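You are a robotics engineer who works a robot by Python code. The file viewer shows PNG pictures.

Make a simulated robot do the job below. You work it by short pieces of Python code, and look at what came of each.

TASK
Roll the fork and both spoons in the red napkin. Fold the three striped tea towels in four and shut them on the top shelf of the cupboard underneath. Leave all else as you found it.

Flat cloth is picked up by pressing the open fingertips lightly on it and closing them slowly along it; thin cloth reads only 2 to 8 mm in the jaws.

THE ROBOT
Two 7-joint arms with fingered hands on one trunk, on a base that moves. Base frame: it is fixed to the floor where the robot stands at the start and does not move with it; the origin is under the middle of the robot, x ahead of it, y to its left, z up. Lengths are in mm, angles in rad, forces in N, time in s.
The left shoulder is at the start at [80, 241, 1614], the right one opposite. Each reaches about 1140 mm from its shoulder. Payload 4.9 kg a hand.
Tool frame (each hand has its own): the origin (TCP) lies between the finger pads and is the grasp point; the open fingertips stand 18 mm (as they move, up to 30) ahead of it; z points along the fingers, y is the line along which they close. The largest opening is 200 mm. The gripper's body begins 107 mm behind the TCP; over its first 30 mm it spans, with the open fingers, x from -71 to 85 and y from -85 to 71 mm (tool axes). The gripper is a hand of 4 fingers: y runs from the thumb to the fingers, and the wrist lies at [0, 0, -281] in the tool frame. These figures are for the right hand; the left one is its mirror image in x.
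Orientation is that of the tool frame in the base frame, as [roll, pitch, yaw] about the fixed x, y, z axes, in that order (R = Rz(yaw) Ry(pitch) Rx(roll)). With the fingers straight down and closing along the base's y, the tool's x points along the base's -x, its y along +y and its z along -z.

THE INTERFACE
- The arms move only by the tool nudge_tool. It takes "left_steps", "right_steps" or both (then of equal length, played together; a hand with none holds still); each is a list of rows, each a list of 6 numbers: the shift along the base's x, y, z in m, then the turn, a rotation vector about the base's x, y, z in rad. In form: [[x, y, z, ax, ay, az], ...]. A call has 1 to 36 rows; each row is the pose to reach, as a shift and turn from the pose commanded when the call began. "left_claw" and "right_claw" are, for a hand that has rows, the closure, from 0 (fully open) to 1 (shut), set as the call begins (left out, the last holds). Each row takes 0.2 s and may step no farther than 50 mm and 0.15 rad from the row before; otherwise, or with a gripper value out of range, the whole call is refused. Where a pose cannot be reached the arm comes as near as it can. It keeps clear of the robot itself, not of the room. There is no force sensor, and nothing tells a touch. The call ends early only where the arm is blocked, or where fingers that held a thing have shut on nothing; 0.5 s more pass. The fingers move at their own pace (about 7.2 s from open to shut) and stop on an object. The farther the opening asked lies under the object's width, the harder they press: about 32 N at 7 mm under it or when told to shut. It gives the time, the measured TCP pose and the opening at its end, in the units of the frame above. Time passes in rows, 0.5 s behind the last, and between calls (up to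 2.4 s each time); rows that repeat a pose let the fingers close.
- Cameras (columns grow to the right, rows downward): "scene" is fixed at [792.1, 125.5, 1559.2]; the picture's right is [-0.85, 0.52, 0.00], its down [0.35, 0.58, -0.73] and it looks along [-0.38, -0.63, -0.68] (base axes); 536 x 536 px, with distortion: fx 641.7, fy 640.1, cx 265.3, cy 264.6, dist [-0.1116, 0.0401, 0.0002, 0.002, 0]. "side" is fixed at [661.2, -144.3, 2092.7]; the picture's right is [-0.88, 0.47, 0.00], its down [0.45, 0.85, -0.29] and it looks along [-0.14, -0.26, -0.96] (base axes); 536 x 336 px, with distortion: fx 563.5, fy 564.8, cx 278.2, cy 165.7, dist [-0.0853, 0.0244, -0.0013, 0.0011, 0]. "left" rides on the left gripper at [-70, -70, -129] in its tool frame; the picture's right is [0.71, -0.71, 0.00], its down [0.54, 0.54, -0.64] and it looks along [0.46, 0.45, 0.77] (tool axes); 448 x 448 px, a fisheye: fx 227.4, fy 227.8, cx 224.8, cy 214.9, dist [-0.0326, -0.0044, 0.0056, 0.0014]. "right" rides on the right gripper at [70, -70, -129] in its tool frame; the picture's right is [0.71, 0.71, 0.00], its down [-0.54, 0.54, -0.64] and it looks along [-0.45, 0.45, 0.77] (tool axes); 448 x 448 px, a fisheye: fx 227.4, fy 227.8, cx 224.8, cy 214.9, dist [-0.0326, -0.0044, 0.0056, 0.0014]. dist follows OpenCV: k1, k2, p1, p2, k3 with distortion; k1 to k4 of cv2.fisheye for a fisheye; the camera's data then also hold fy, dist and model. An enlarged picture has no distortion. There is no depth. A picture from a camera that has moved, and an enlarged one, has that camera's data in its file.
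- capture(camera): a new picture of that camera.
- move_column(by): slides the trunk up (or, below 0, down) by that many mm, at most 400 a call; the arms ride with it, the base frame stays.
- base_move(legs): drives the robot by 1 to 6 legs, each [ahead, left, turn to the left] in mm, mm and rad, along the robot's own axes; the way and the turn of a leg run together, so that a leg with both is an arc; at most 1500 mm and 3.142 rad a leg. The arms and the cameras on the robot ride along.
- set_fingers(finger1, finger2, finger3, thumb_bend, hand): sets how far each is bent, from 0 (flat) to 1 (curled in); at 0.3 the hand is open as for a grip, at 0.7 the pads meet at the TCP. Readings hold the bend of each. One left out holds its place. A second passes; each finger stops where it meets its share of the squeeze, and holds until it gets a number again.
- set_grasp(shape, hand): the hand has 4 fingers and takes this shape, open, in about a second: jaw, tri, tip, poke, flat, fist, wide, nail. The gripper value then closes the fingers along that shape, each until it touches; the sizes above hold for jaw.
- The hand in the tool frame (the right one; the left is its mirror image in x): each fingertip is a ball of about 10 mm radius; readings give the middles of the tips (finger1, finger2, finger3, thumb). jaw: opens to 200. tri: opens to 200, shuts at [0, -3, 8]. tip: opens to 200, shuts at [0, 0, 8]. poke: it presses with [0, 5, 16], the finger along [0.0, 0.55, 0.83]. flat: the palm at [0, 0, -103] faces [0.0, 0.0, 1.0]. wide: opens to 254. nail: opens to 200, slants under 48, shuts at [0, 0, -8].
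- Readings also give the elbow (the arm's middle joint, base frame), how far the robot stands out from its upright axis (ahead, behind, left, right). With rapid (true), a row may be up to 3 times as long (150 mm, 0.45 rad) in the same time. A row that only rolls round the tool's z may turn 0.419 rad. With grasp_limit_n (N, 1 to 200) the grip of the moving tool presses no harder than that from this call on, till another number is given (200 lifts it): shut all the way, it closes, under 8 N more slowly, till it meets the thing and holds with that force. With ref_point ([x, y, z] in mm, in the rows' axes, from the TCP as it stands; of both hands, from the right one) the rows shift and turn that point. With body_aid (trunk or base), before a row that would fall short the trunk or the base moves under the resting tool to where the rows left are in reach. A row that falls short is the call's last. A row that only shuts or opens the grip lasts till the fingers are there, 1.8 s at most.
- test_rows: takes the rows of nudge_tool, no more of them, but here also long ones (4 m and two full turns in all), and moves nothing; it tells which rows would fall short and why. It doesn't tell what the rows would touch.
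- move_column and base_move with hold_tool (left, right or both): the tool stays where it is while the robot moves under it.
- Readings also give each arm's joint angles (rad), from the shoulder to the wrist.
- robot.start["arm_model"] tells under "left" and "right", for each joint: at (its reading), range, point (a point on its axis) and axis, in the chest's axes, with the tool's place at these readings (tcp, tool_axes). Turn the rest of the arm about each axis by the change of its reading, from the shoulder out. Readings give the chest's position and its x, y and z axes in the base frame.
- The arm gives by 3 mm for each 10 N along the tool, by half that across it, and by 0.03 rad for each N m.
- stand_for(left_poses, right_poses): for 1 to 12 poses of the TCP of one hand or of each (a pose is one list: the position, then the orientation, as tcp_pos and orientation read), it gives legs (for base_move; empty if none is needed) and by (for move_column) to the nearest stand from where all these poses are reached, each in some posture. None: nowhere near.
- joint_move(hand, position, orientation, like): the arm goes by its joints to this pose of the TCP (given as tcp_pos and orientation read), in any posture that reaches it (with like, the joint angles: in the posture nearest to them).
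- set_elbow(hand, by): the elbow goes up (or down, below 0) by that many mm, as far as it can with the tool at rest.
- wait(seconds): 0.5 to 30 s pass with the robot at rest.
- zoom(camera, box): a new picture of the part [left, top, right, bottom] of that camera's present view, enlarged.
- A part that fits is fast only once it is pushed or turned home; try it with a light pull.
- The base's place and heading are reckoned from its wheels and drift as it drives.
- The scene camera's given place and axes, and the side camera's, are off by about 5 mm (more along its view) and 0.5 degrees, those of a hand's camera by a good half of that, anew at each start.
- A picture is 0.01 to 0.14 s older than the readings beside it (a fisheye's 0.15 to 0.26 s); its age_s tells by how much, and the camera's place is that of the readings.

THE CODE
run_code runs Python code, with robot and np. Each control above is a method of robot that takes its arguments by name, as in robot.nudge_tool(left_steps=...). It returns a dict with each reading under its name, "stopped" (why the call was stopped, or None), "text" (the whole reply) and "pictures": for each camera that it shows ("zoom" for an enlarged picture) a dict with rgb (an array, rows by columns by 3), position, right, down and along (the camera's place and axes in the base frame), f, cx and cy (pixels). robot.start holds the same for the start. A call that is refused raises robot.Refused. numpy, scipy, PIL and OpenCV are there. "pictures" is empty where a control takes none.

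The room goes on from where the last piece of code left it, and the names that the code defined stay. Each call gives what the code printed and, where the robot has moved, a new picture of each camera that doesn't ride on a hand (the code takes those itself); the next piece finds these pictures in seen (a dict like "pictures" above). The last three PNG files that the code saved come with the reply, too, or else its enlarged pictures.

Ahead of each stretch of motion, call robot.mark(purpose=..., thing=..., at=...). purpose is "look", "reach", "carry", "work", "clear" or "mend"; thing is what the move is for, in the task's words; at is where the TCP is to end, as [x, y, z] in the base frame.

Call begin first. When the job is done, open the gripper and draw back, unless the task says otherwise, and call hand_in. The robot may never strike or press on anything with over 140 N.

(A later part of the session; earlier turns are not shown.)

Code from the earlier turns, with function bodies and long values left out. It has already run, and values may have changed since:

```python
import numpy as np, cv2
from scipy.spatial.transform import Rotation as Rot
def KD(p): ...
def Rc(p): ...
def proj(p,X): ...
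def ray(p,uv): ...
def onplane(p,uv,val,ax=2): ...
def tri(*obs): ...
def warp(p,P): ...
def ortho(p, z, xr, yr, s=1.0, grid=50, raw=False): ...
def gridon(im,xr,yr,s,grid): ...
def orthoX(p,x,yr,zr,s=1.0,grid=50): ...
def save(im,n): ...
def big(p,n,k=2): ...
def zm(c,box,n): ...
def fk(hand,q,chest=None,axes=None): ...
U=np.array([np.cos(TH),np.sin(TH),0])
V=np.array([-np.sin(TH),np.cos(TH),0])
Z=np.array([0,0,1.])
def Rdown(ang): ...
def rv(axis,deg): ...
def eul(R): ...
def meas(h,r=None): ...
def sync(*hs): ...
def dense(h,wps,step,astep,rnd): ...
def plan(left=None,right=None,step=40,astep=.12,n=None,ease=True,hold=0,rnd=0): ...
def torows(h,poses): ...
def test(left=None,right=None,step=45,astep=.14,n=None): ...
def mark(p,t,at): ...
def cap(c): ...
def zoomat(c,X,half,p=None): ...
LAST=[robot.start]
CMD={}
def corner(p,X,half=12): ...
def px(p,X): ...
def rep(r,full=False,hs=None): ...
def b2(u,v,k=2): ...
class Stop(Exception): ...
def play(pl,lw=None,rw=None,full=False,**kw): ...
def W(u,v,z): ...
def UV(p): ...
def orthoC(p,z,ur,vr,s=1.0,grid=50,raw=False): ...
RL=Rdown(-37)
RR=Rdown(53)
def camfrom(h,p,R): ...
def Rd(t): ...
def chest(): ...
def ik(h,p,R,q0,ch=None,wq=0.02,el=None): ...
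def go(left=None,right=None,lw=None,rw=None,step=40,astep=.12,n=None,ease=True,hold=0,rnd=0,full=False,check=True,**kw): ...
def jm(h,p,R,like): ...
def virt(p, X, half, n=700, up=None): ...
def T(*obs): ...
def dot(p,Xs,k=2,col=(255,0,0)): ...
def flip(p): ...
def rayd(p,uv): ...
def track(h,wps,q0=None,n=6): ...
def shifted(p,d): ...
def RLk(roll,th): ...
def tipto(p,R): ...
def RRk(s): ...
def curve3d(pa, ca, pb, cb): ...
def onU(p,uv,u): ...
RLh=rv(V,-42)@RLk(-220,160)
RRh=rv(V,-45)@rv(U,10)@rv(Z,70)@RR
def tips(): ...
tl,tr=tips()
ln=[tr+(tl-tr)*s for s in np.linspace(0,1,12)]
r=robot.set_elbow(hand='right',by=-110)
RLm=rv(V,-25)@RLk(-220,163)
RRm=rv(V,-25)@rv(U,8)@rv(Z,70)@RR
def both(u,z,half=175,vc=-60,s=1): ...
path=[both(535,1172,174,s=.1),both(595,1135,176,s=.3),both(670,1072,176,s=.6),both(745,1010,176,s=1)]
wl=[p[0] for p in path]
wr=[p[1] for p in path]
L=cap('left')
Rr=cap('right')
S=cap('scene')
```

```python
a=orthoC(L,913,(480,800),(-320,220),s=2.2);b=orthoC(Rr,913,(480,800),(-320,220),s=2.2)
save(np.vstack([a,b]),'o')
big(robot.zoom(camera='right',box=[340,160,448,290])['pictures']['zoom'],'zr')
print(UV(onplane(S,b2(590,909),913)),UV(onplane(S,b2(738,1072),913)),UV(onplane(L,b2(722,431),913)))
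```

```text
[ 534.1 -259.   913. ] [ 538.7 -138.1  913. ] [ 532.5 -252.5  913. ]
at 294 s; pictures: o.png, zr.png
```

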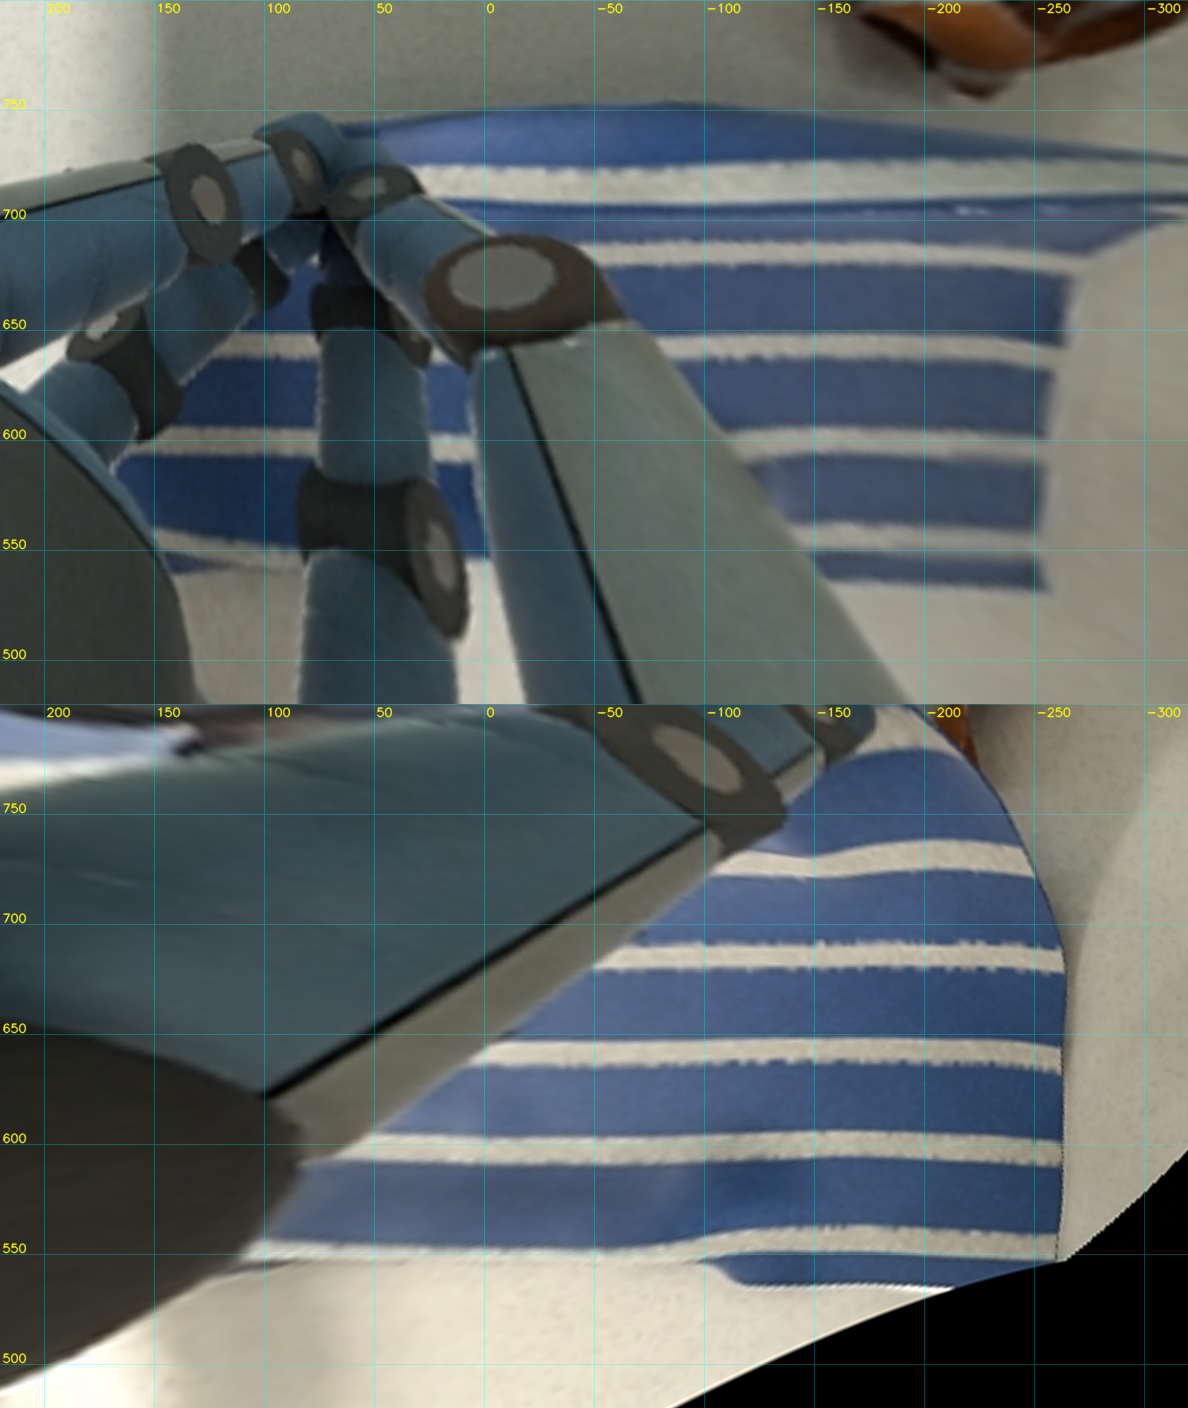

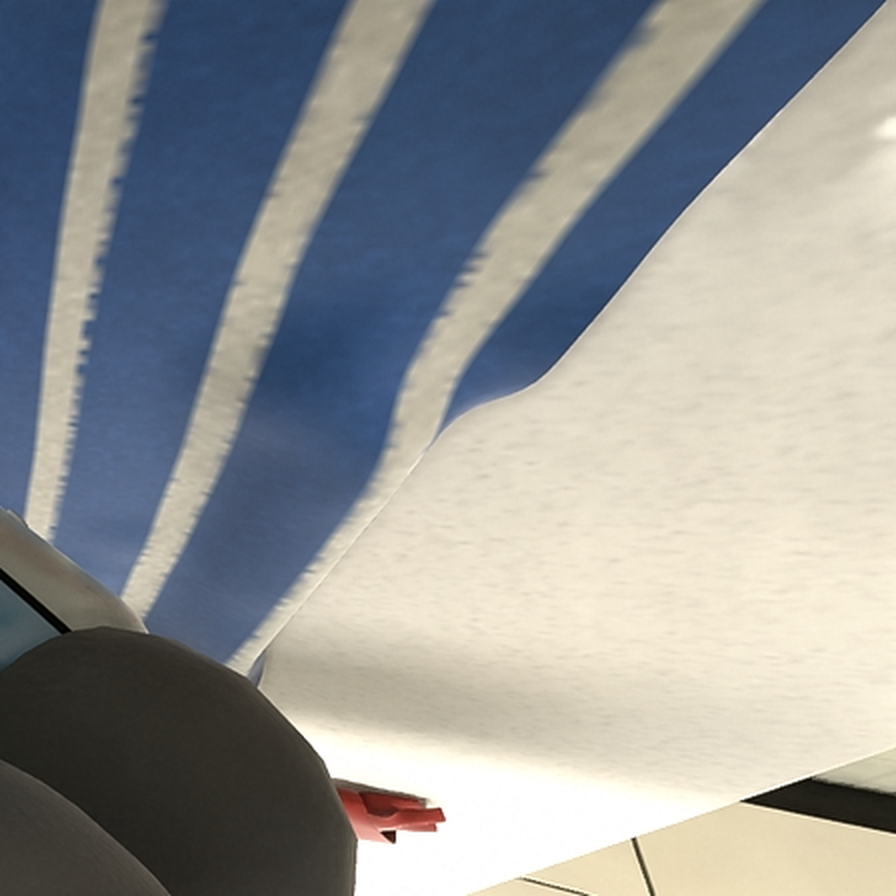

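```python
p=both(788,1040,187,vc=-49,s=1)
go(left=[p[0]],right=[p[1]],step=15,hold=1)
L=cap('left');Rr=cap('right');S=cap('scene')
a=orthoC(L,913,(500,820),(-320,220),s=2.2);b=orthoC(Rr,913,(500,820),(-320,220),s=2.2)
save(np.vstack([a,b]),'o')
tl,tr=tips();ln=[tr+(tl-tr)*s for s in np.linspace(0,1,12)]
save(dot(L,ln),'L');save(dot(Rr,ln),'R')
```

```text
t=295.2 stopped=None
 l [757.0, 252.2, 1048.3] err [0.3, 0.1, 0.0] 0.2deg w=0.0 elbow [245.9, 284.0, 1198.0] q [0.25, 0.3, 0.04, 1.53, 0.65, -1.53, 2.05]
 r [808.2, -125.6, 1050.0] err [-0.6, 0.6, 0.1] 0.3deg w=0.0 elbow [352.0, -419.0, 1304.0] q [0.7, 0.79, -1.39, 1.49, 0.67, -1.2, -1.48]
at 295 s; pictures: scene, side, o.png, L.png, R.png
```

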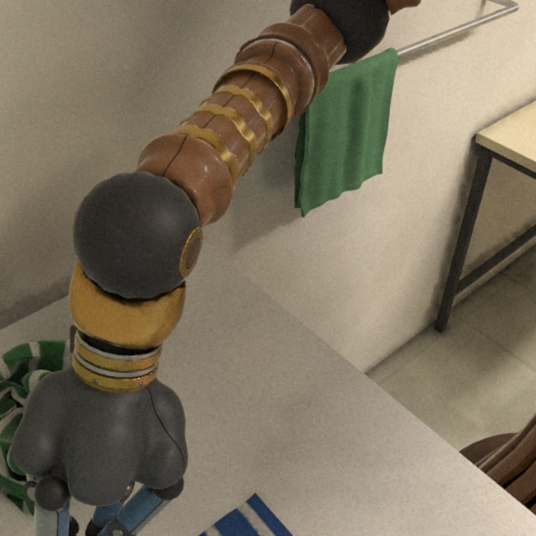

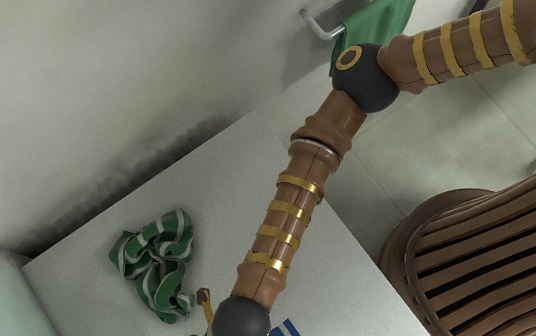

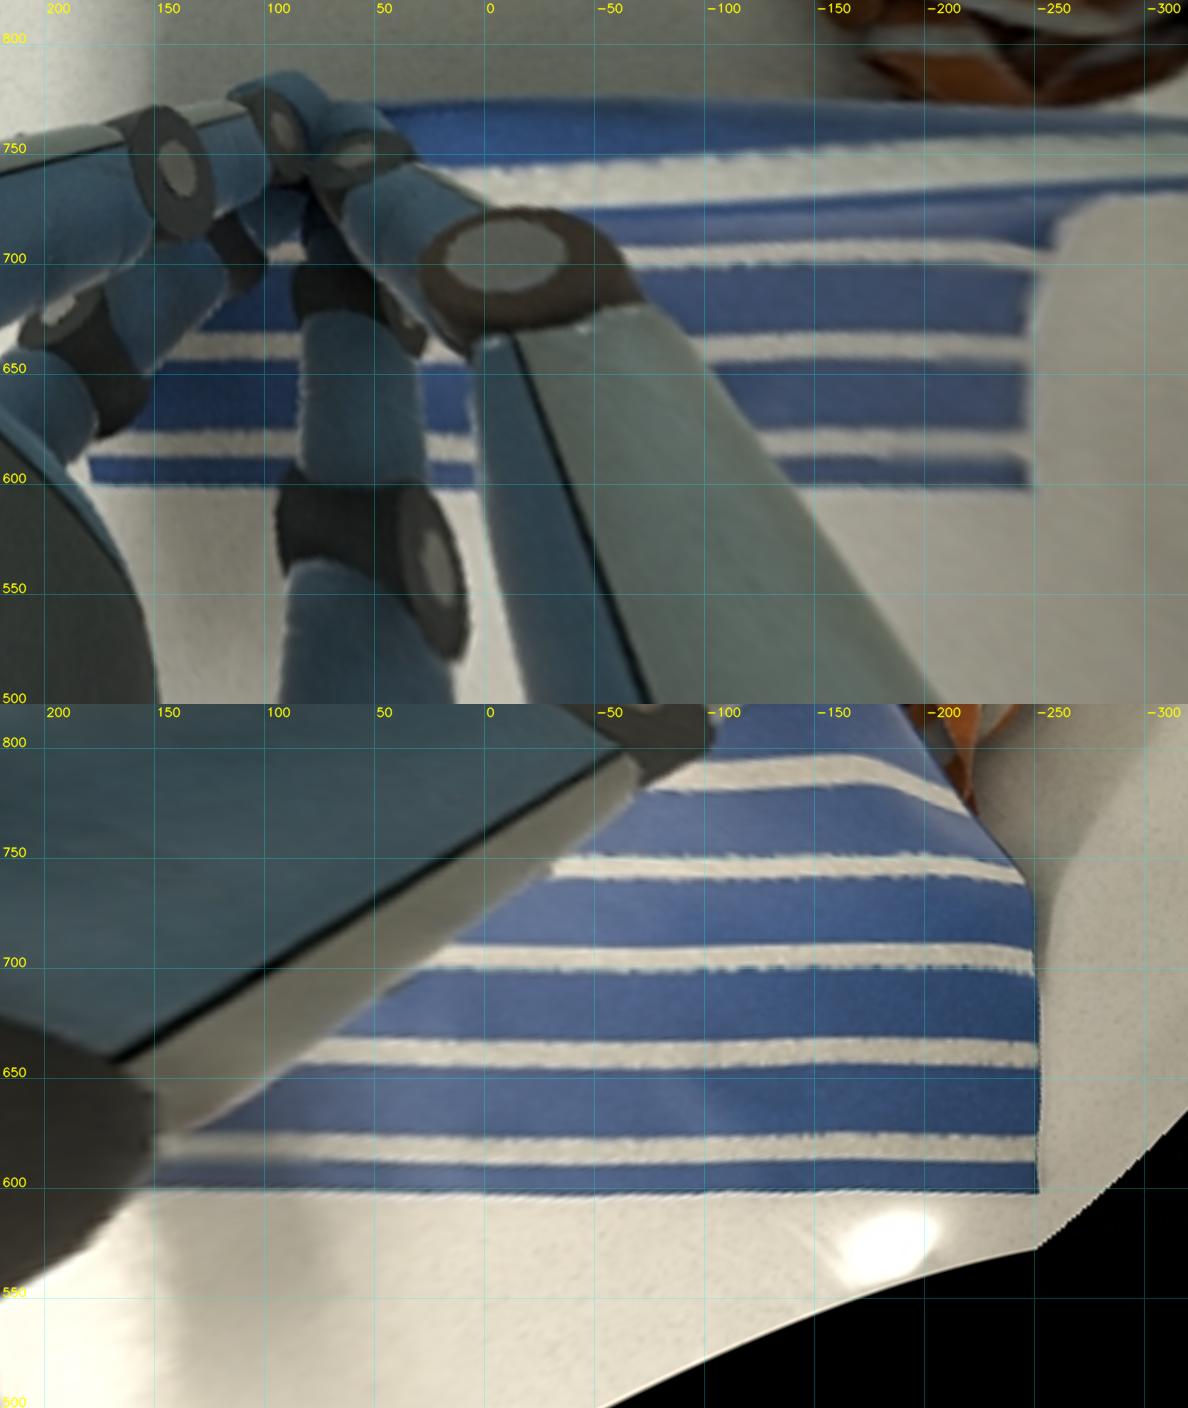

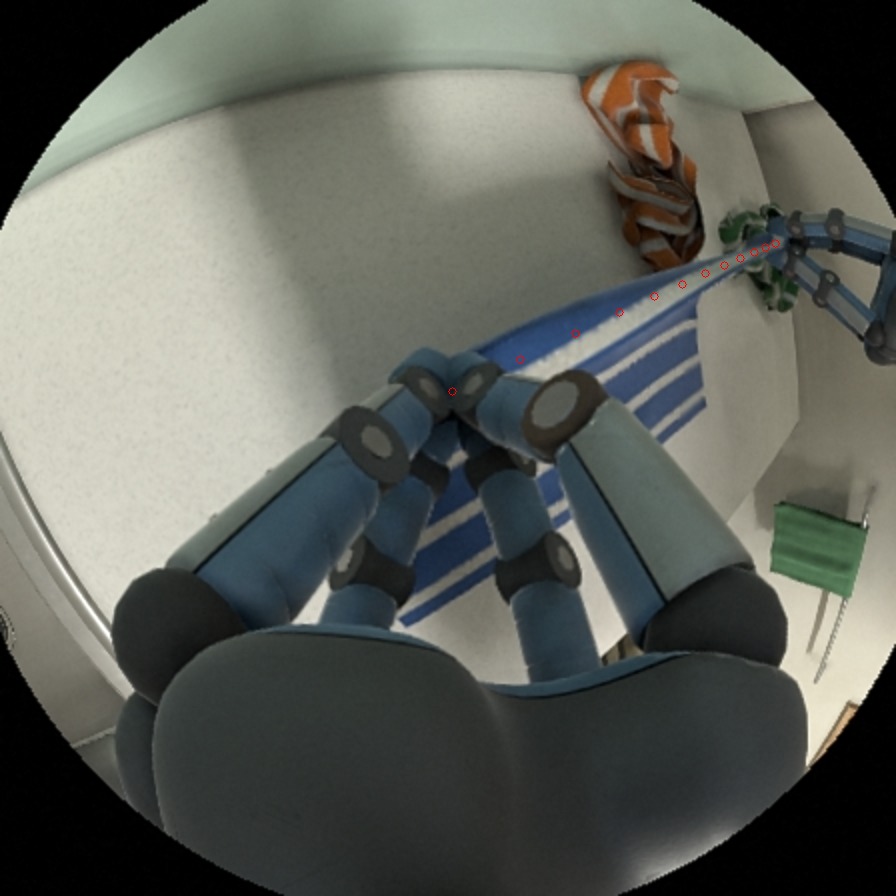

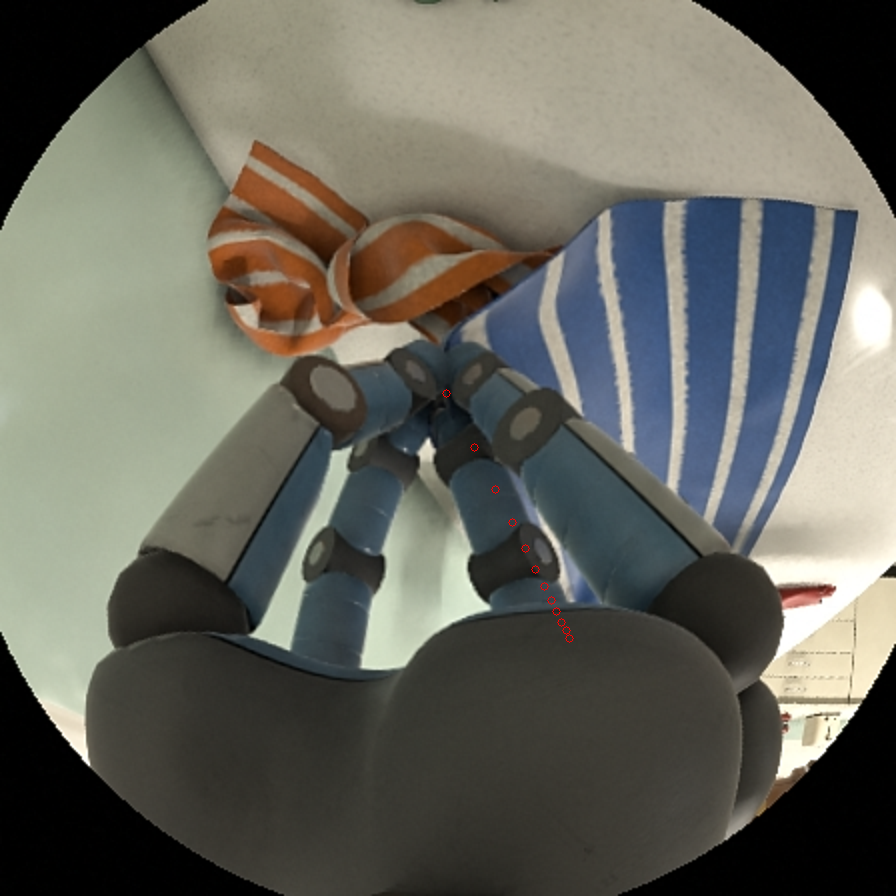

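```python
def pair(u,z,vl,vr,Rl,Rr_,du=0): return tipto(W(u+du,vl,z),Rl),tipto(W(u,vr,z),Rr_)
RLe=rv(V,-30)@RLk(-220,170); RRe=rv(V,-30)@rv(U,8)@rv(Z,75)@RR
path=[pair(740,1028,146,-234,RLm,RRm),pair(690,1005,150,-233,RLm,RRm,2),pair(645,972,151,-233,RLe,RRe,4),pair(620,942,151,-233,RLe,RRe,5)]
wl=[p[0] for p in path];wr=[p[1] for p in path]
mark('work','blue striped tea towel, first fold: hem onto hem',wl[-1][0])
go(left=wl,right=wr,step=22,rnd=1,hold=1)
L=cap('left');Rr=cap('right');S=cap('scene')
big(S,'S');big(L,'L');big(Rr,'R')
```

```text
t=298.0 stopped=None
 l [592.4, 240.3, 950.5] err [-0.2, -0.7, -0.1] 0.3deg w=0.0 elbow [57.0, 237.0, 1165.0] q [0.25, -0.14, 0.04, 1.83, 0.58, -1.31, 1.94]
 r [640.5, -146.0, 951.4] err [-0.7, 0.7, -0.0] 0.3deg w=0.0 elbow [172.0, -450.0, 1227.0] q [1.32, 0.56, -1.95, 1.8, 0.36, -1.05, -1.54]
at 298 s; pictures: scene, side, S.png, L.png, R.png
```

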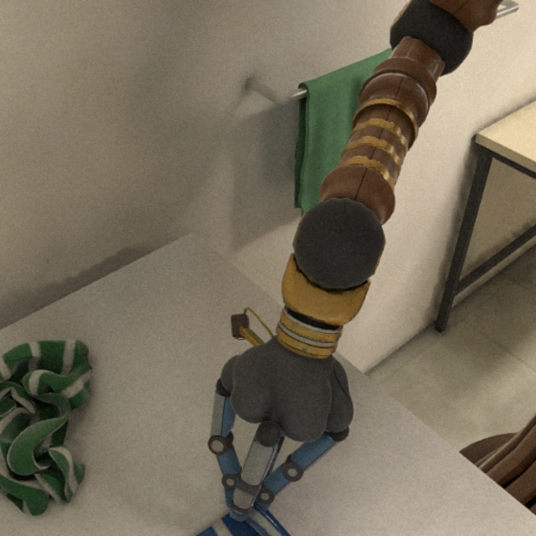

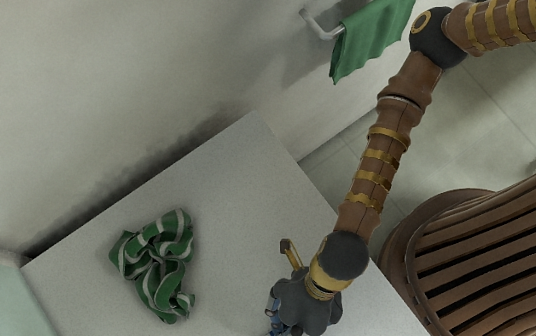

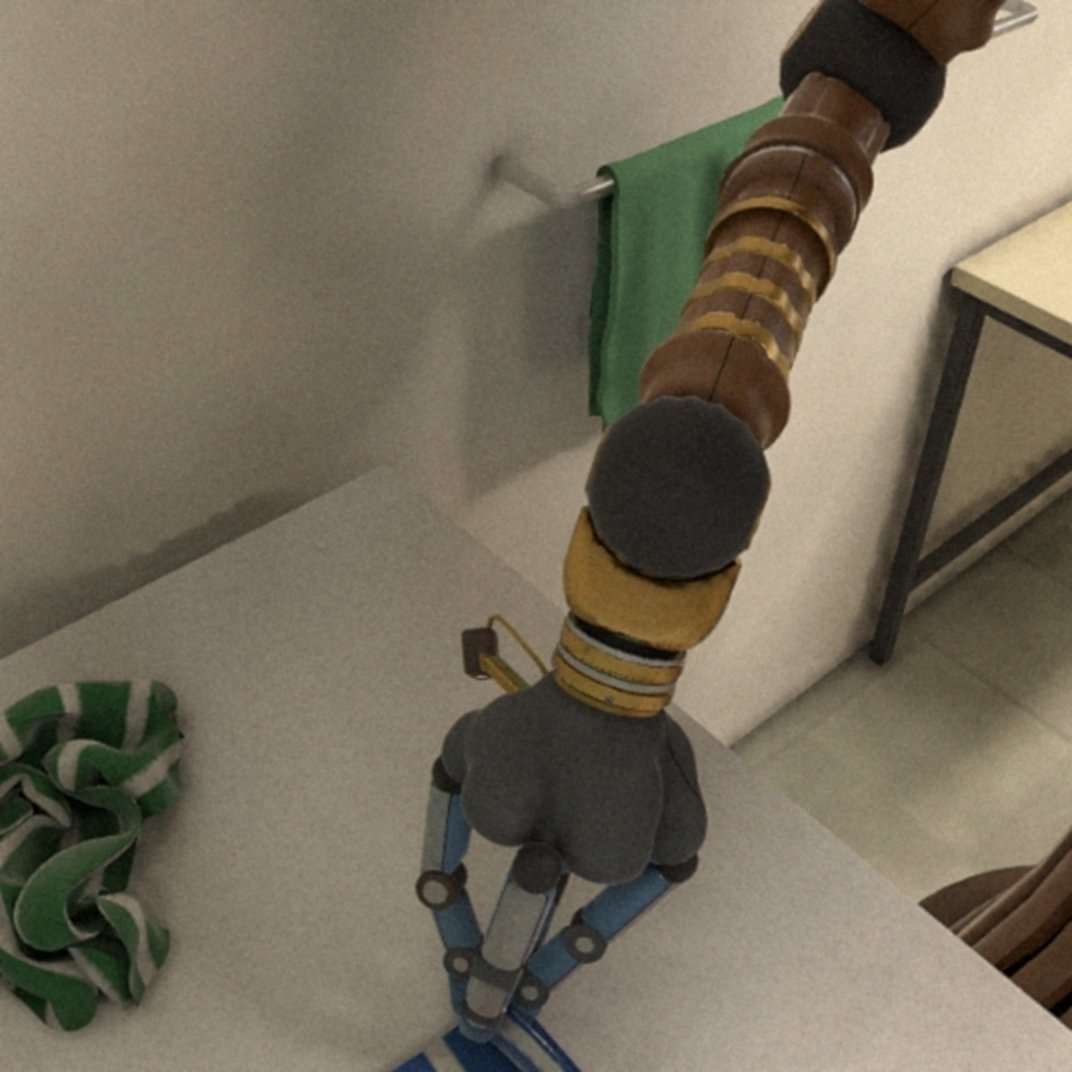

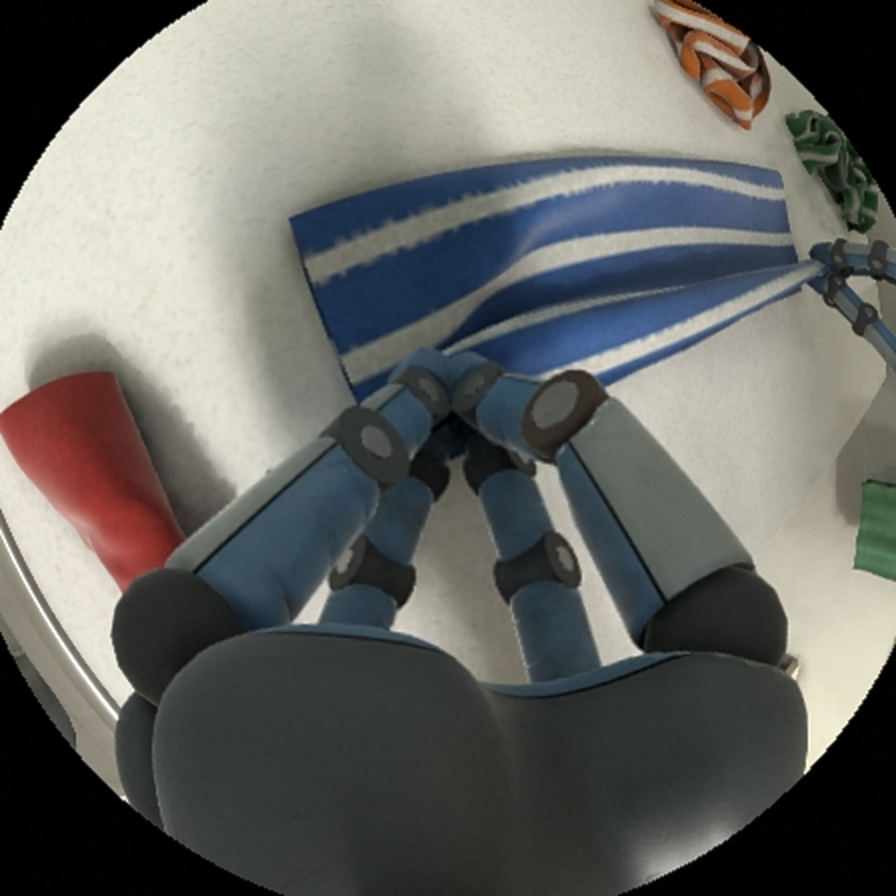

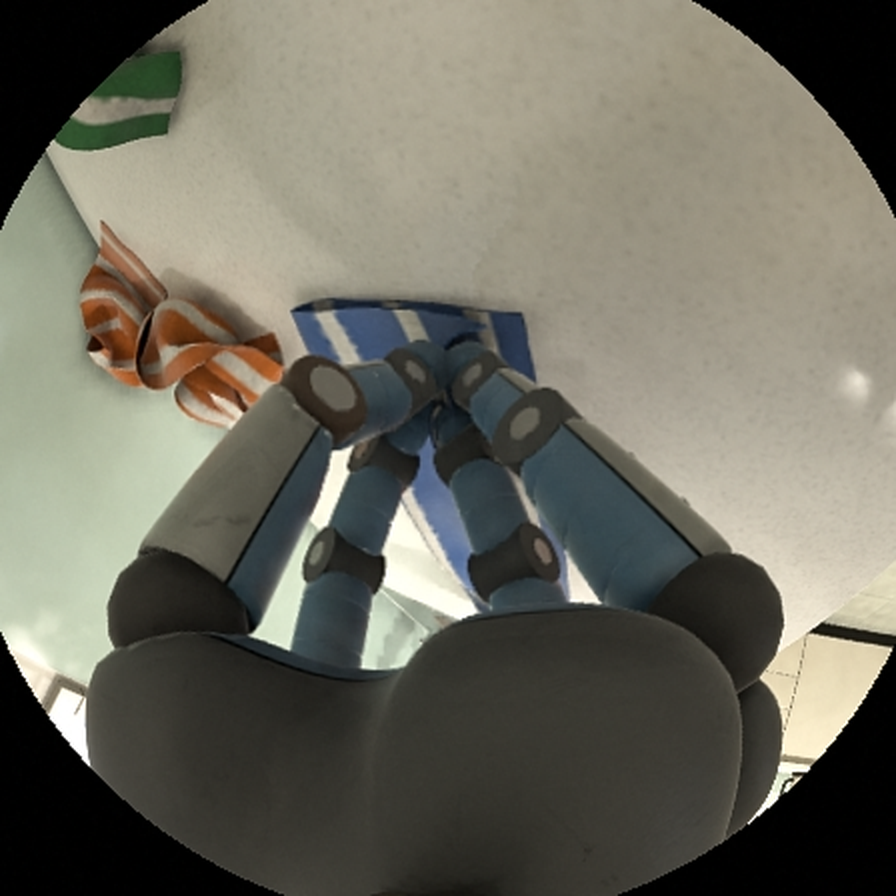

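```python
a=orthoC(L,918,(540,800),(-320,240),s=2.2);b=orthoC(Rr,915,(540,800),(-320,240),s=2.2)
save(np.vstack([a,b]),'o')
big(robot.zoom(camera='left',box=[140,120,330,260])['pictures']['zoom'],'zl')
print(UV(onplane(L,b2(610,382),950)),UV(onplane(L,b2(700,337),948)),UV(onplane(L,b2(790,290),945)))
```

```text
[604.9  81.7 950. ] [606.4   6.6 948. ] [ 610.2 -140.1  945. ]
at 298 s; pictures: o.png, zl.png
```

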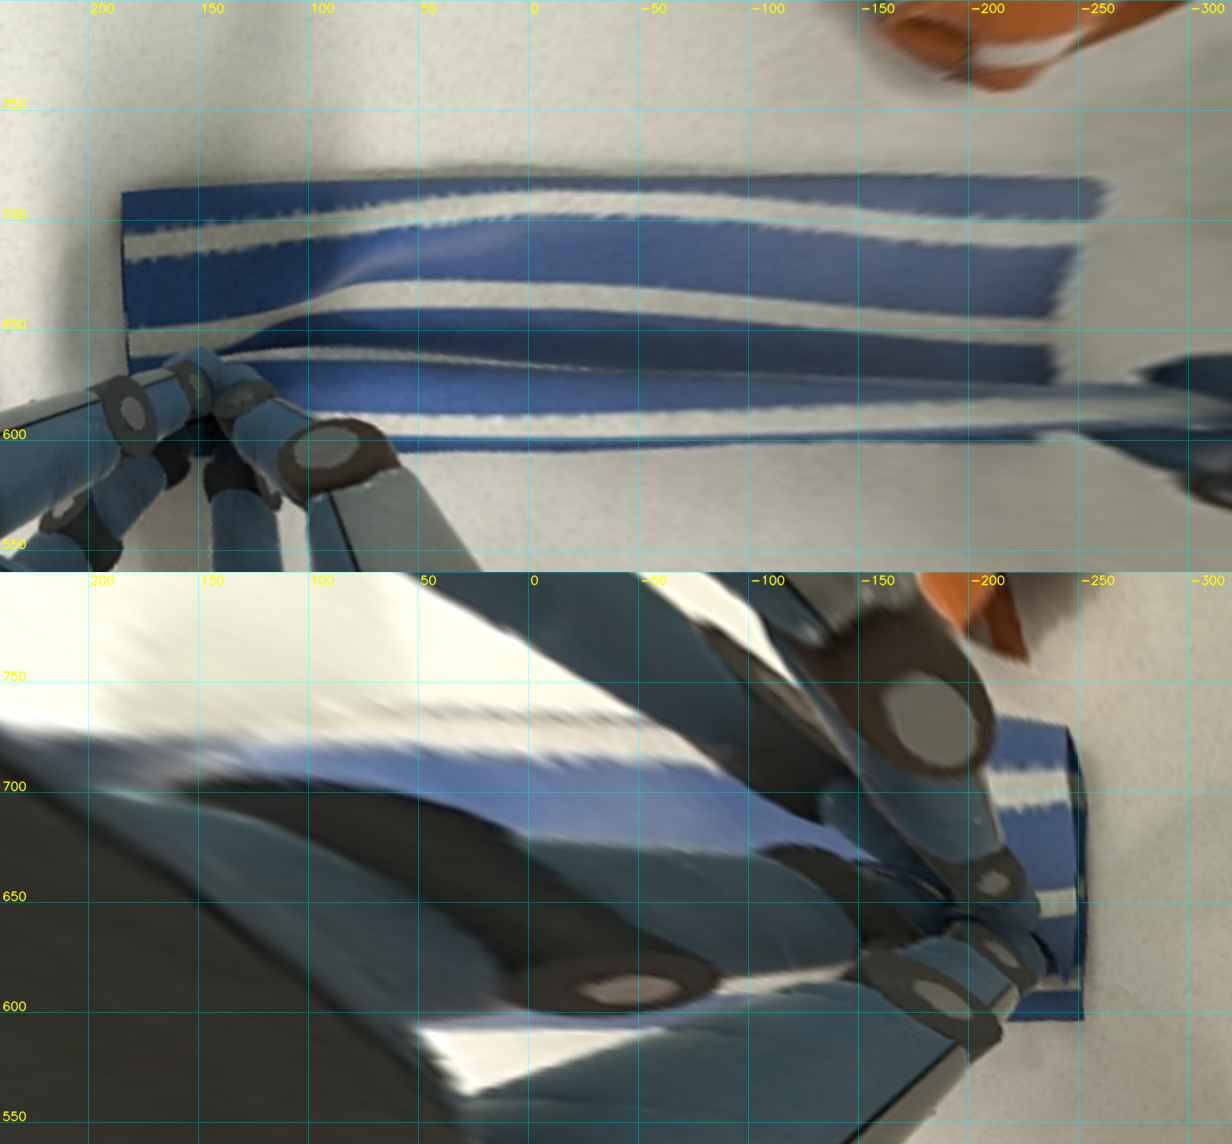

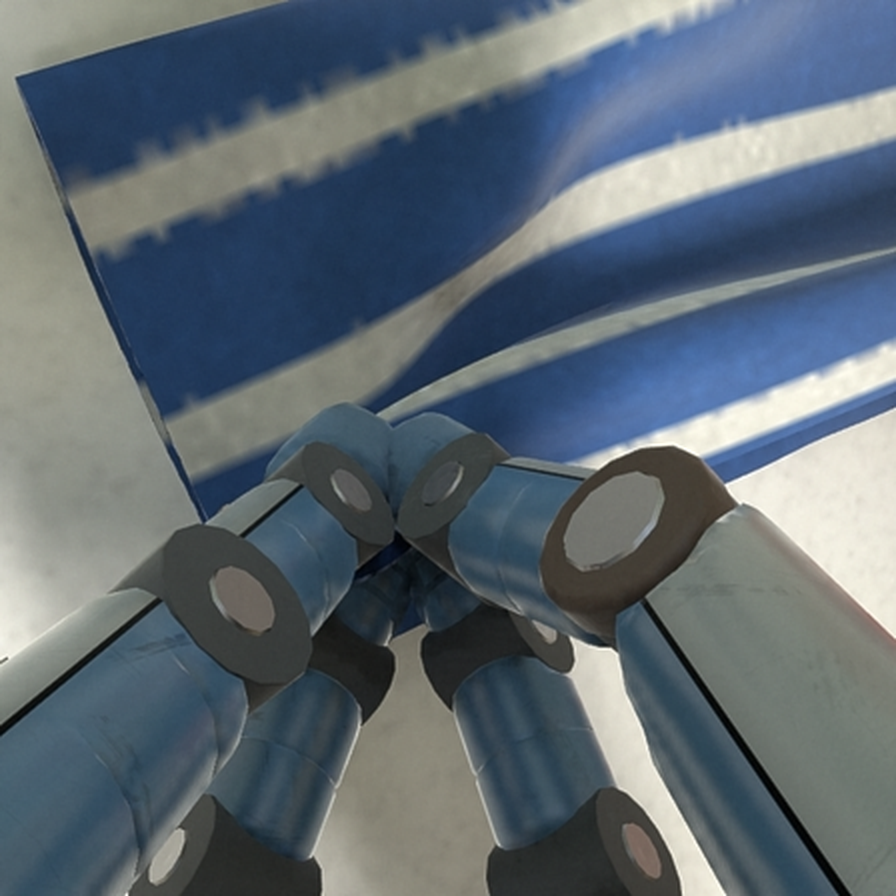

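```python
p=pair(613,933,155,-233,RLe,RRe,6)
go(left=[p[0]],right=[p[1]],n=2,check=False)
mark('clear','blue striped tea towel, let go of the first fold',W(740,230,1060))
p=pair(606,947,158,-236,RLe,RRe,6)
go(left=[p[0]],right=[p[1]],lw=50,rw=50,n=5,grasp_limit_n=30)
RLf=rv(V,-8)@rv(Z,180)@RL; RRo=rv(Z,90)@RR
print(np.degrees(Rot.from_matrix(RLf@RLe.T).magnitude()))
wl=[(W(625,175,1010),RLe),(W(730,225,1060),RLf)];wr=[(W(595,-232,1010),RRe),(W(600,-90,1060),rv(V,-8)@RRo)]
mark('reach','blue striped tea towel, left end for the second fold',W(612,160,930))
go(left=wl,right=wr,lw=70,rw=70,rnd=1,hold=1)
L=cap('left');Rr=cap('right')
a=orthoC(L,916,(540,800),(-320,240),s=2.2);b=orthoC(Rr,916,(540,800),(-320,240),s=2.2)
save(np.vstack([a,b]),'o');big(L,'L');big(Rr,'R')
```

```text
t=298.8 stopped=None
 l [586.2, 243.3, 943.3] err [0.1, -0.8, 1.7] 0.2deg w=0.0 elbow [52.0, 236.0, 1165.0] q [0.25, -0.16, 0.05, 1.82, 0.59, -1.3, 1.92]
 r [633.4, -146.8, 942.5] err [-0.9, 0.9, 0.1] 0.3deg w=0.0 elbow [167.0, -452.0, 1226.0] q [1.35, 0.56, -1.98, 1.8, 0.35, -1.03, -1.54]
t=300.1 stopped=None
 l [579.2, 246.2, 956.3] err [0.4, 0.1, 0.7] 0.2deg w=51.0 elbow [46.0, 235.0, 1165.0] q [0.25, -0.17, 0.06, 1.86, 0.59, -1.33, 1.94]
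 r [627.4, -151.9, 956.9] err [-0.4, -0.3, 0.5] 0.2deg w=50.8 elbow [163.0, -461.0, 1231.0] q [1.37, 0.58, -2.0, 1.85, 0.36, -1.06, -1.53]
35.595010267876916
t=303.1 stopped=None
 l [691.9, 324.1, 1059.7] err [0.3, -0.3, -0.3] 0.2deg w=70.1 elbow [259.0, 273.0, 1203.0] q [0.19, 0.32, -0.07, 1.69, 0.02, -1.87, 2.38]
 r [606.0, -4.7, 1060.5] err [-0.7, 0.9, 0.5] 0.2deg w=70.1 elbow [348.0, -359.0, 1273.0] q [0.56, 0.7, -1.47, 1.8, 0.6, -1.73, -1.43]
at 303 s; pictures: scene, side, o.png, L.png, R.png
```

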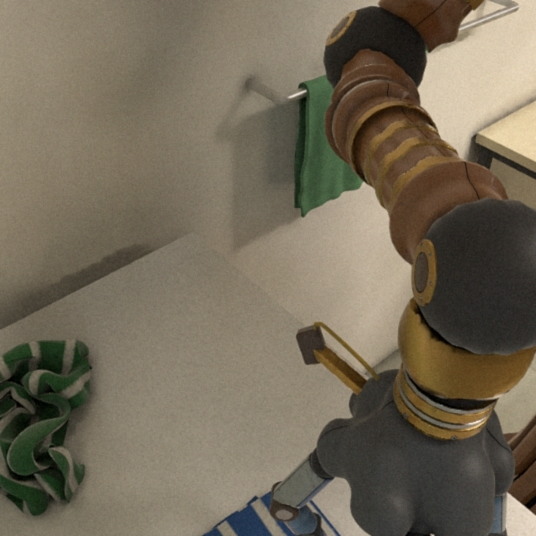

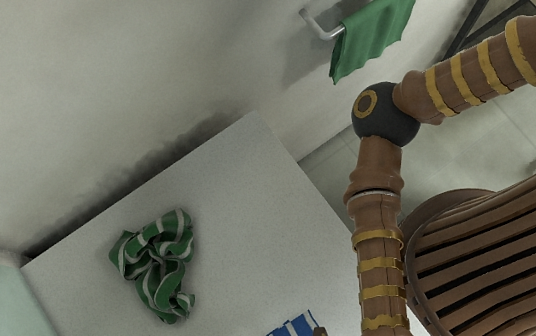

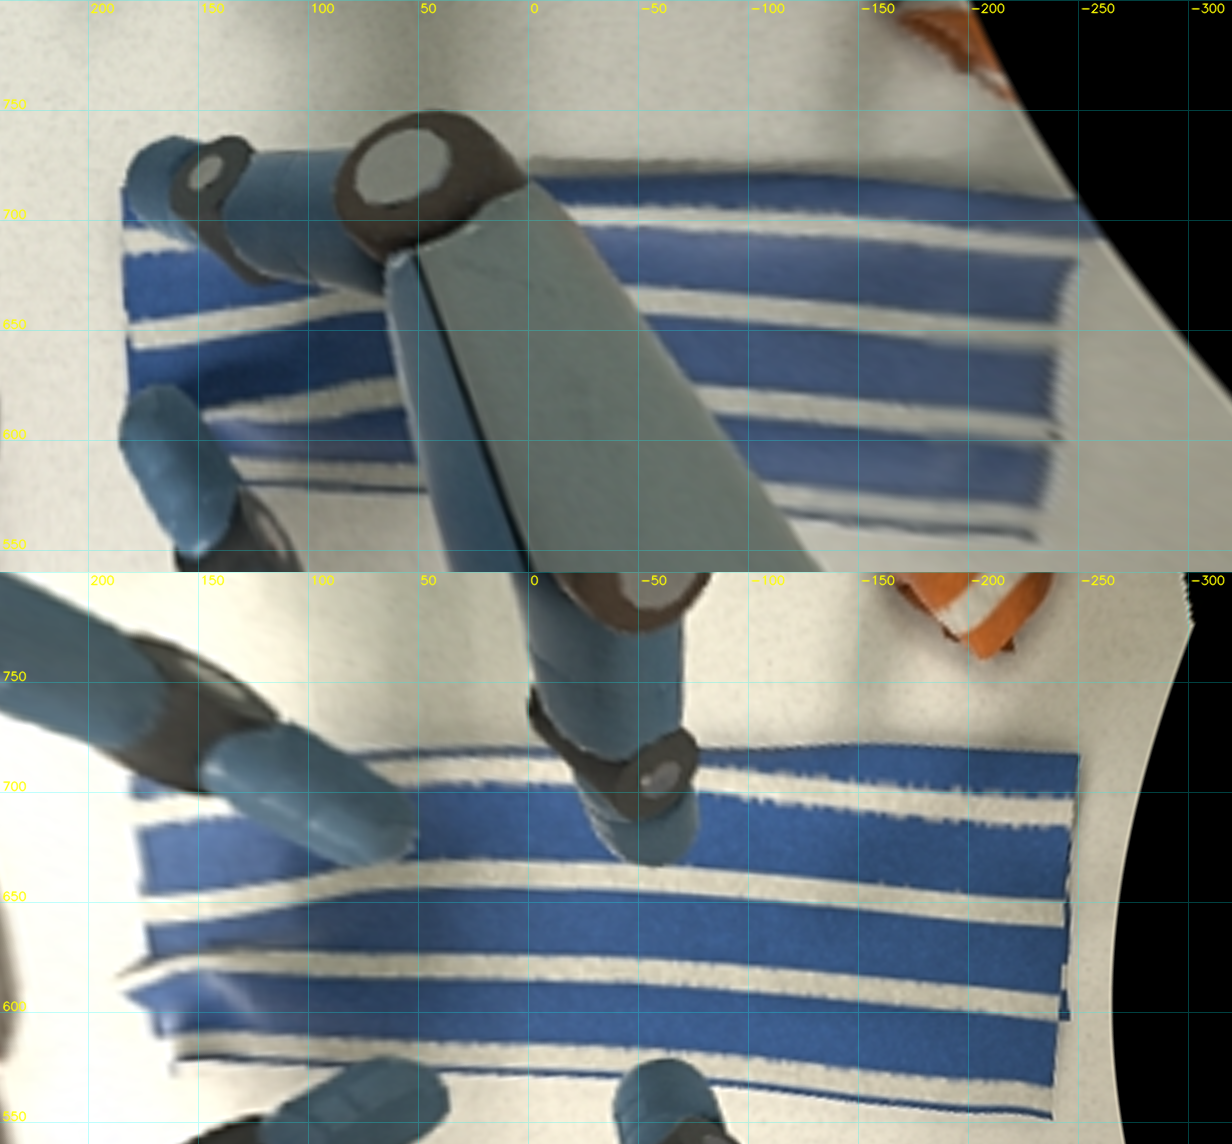

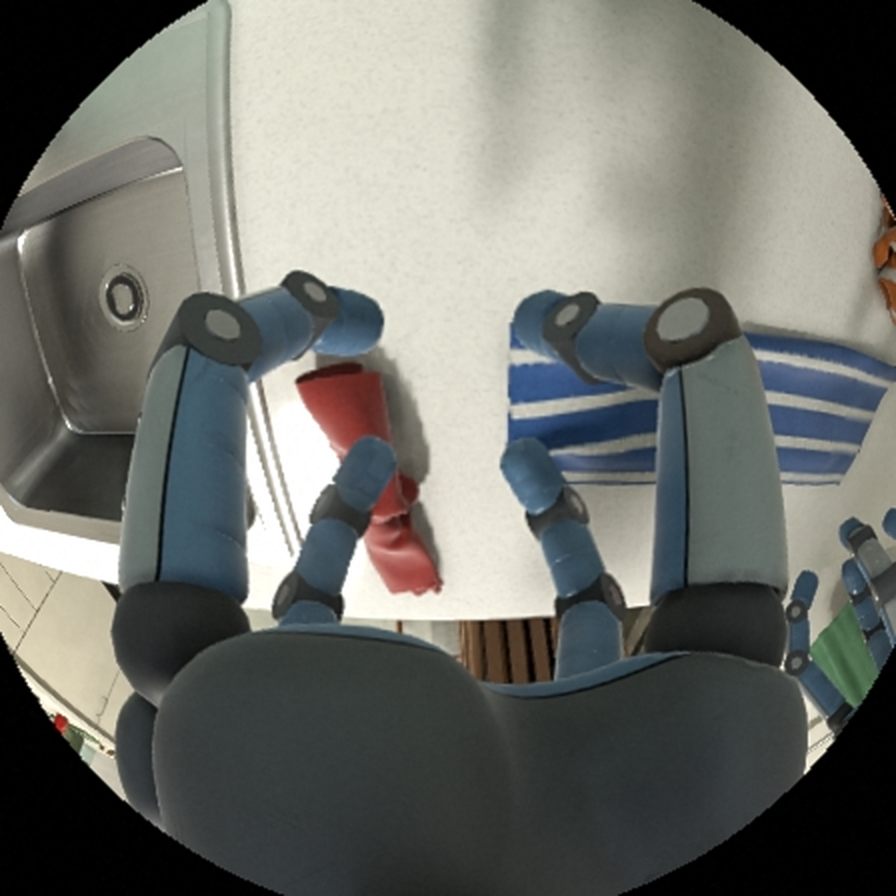

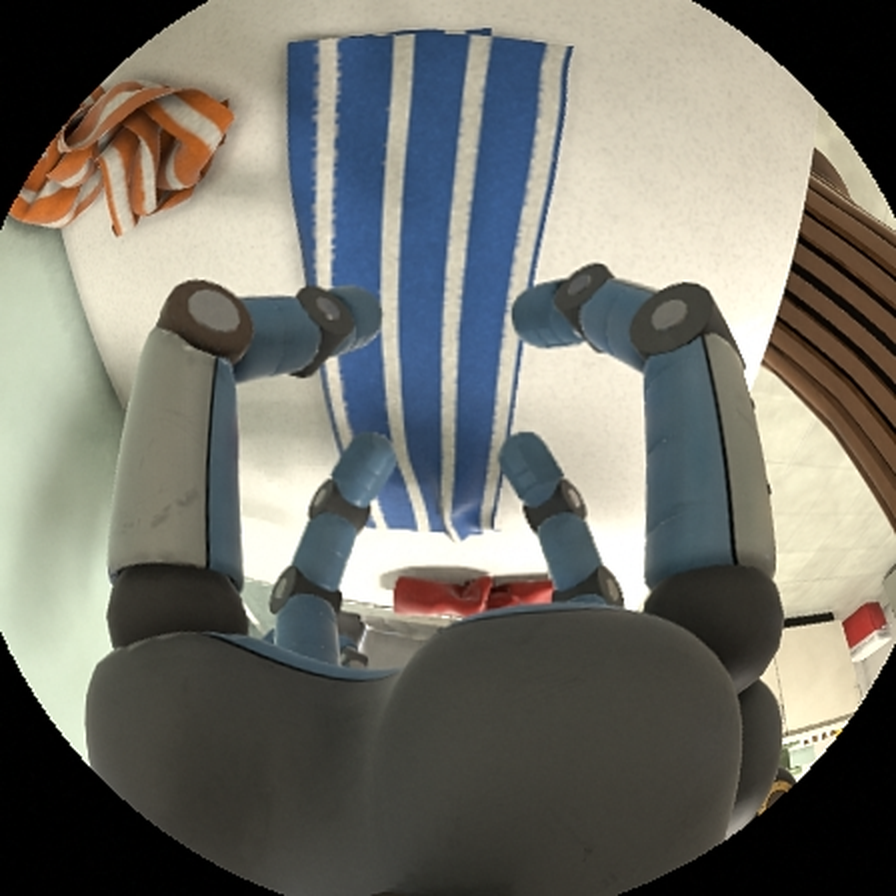

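```python
def ftips(h,R=None,p=None):
    p=CMD[h][0] if p is None else p;R=CMD[h][1] if R is None else R
    return p+np.array(LAST[0][h+'_fingertips'])@R.T
def low2(h,R):
    t=ftips(h,R,np.zeros(3));i=np.argsort(t[:,2])[:2];return t[i].mean(0),t[i]
Rl=rv(V,-24)@rv(Z,180)@RL; Rr_=rv(V,-24)@RRo
ol,tl_=low2('left',Rl);or_,tr_=low2('right',Rr_);print(tl_.round(1),tr_.round(1))
pl_=W(668,108,924.6)-ol; pr_=W(664,-172,924.6)-or_
mark('mend','blue striped tea towel, slide the top layer back onto the lower hem',pr_+38*U)
go(left=[(pl_+30*Z,Rl),(pl_,Rl)],right=[(pr_+30*Z,Rr_),(pr_,Rr_)],step=35,hold=1,full=True)
print(ftips('left',*meas('left',LAST[0])[::-1]).round(1),ftips('right',*meas('right',LAST[0])[::-1]).round(1))
L=cap('left');Rr=cap('right');big(L,'L');big(Rr,'R')
```

```text
[[-21.  -34.7 -20.6]
 [-28.9  28.4 -20.5]] [[-21.2 -34.5 -20.8]
 [-29.8  28.1 -20.3]]
t=305.8 stopped=None
 l [671.5, 203.0, 945.2] err [0.1, -0.0, 0.0] 0.3deg w=70.1 elbow [145.0, 237.0, 1169.0] q [0.04, 0.05, -0.16, 1.7, -0.1, -1.35, 2.62]
    tips [[-44.7, -0.7, 7.6], [-0.9, 44.6, 8.7], [44.7, 0.3, 8.4], [-0.3, -44.6, 7.6]] bend [0.56, 0.56, 0.56, 0.56]
 r [706.6, -74.5, 944.9] err [-0.4, 0.2, -0.2] 0.2deg w=70.1 elbow [303.0, -386.0, 1252.0] q [0.73, 0.63, -1.61, 1.56, 0.34, -1.23, -1.57]
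    tips [[44.7, 0.6, 8.5], [-0.2, 45.0, 8.1], [-43.7, 0.5, 8.8], [0.9, -44.4, 7.8]] bend [0.56, 0.56, 0.56, 0.56]
[[699.3 238.3 951.1]
 [642.5 231.4 924.8]
 [650.3 168.3 924.7]
 [707.7 176.4 951. ]] [[ 685.2 -108.9  924.2]
 [ 676.8  -46.3  924.7]
 [ 733.6  -39.3  949.2]
 [ 742.  -102.   950.2]]
at 306 s; pictures: scene, side, L.png, R.png
```

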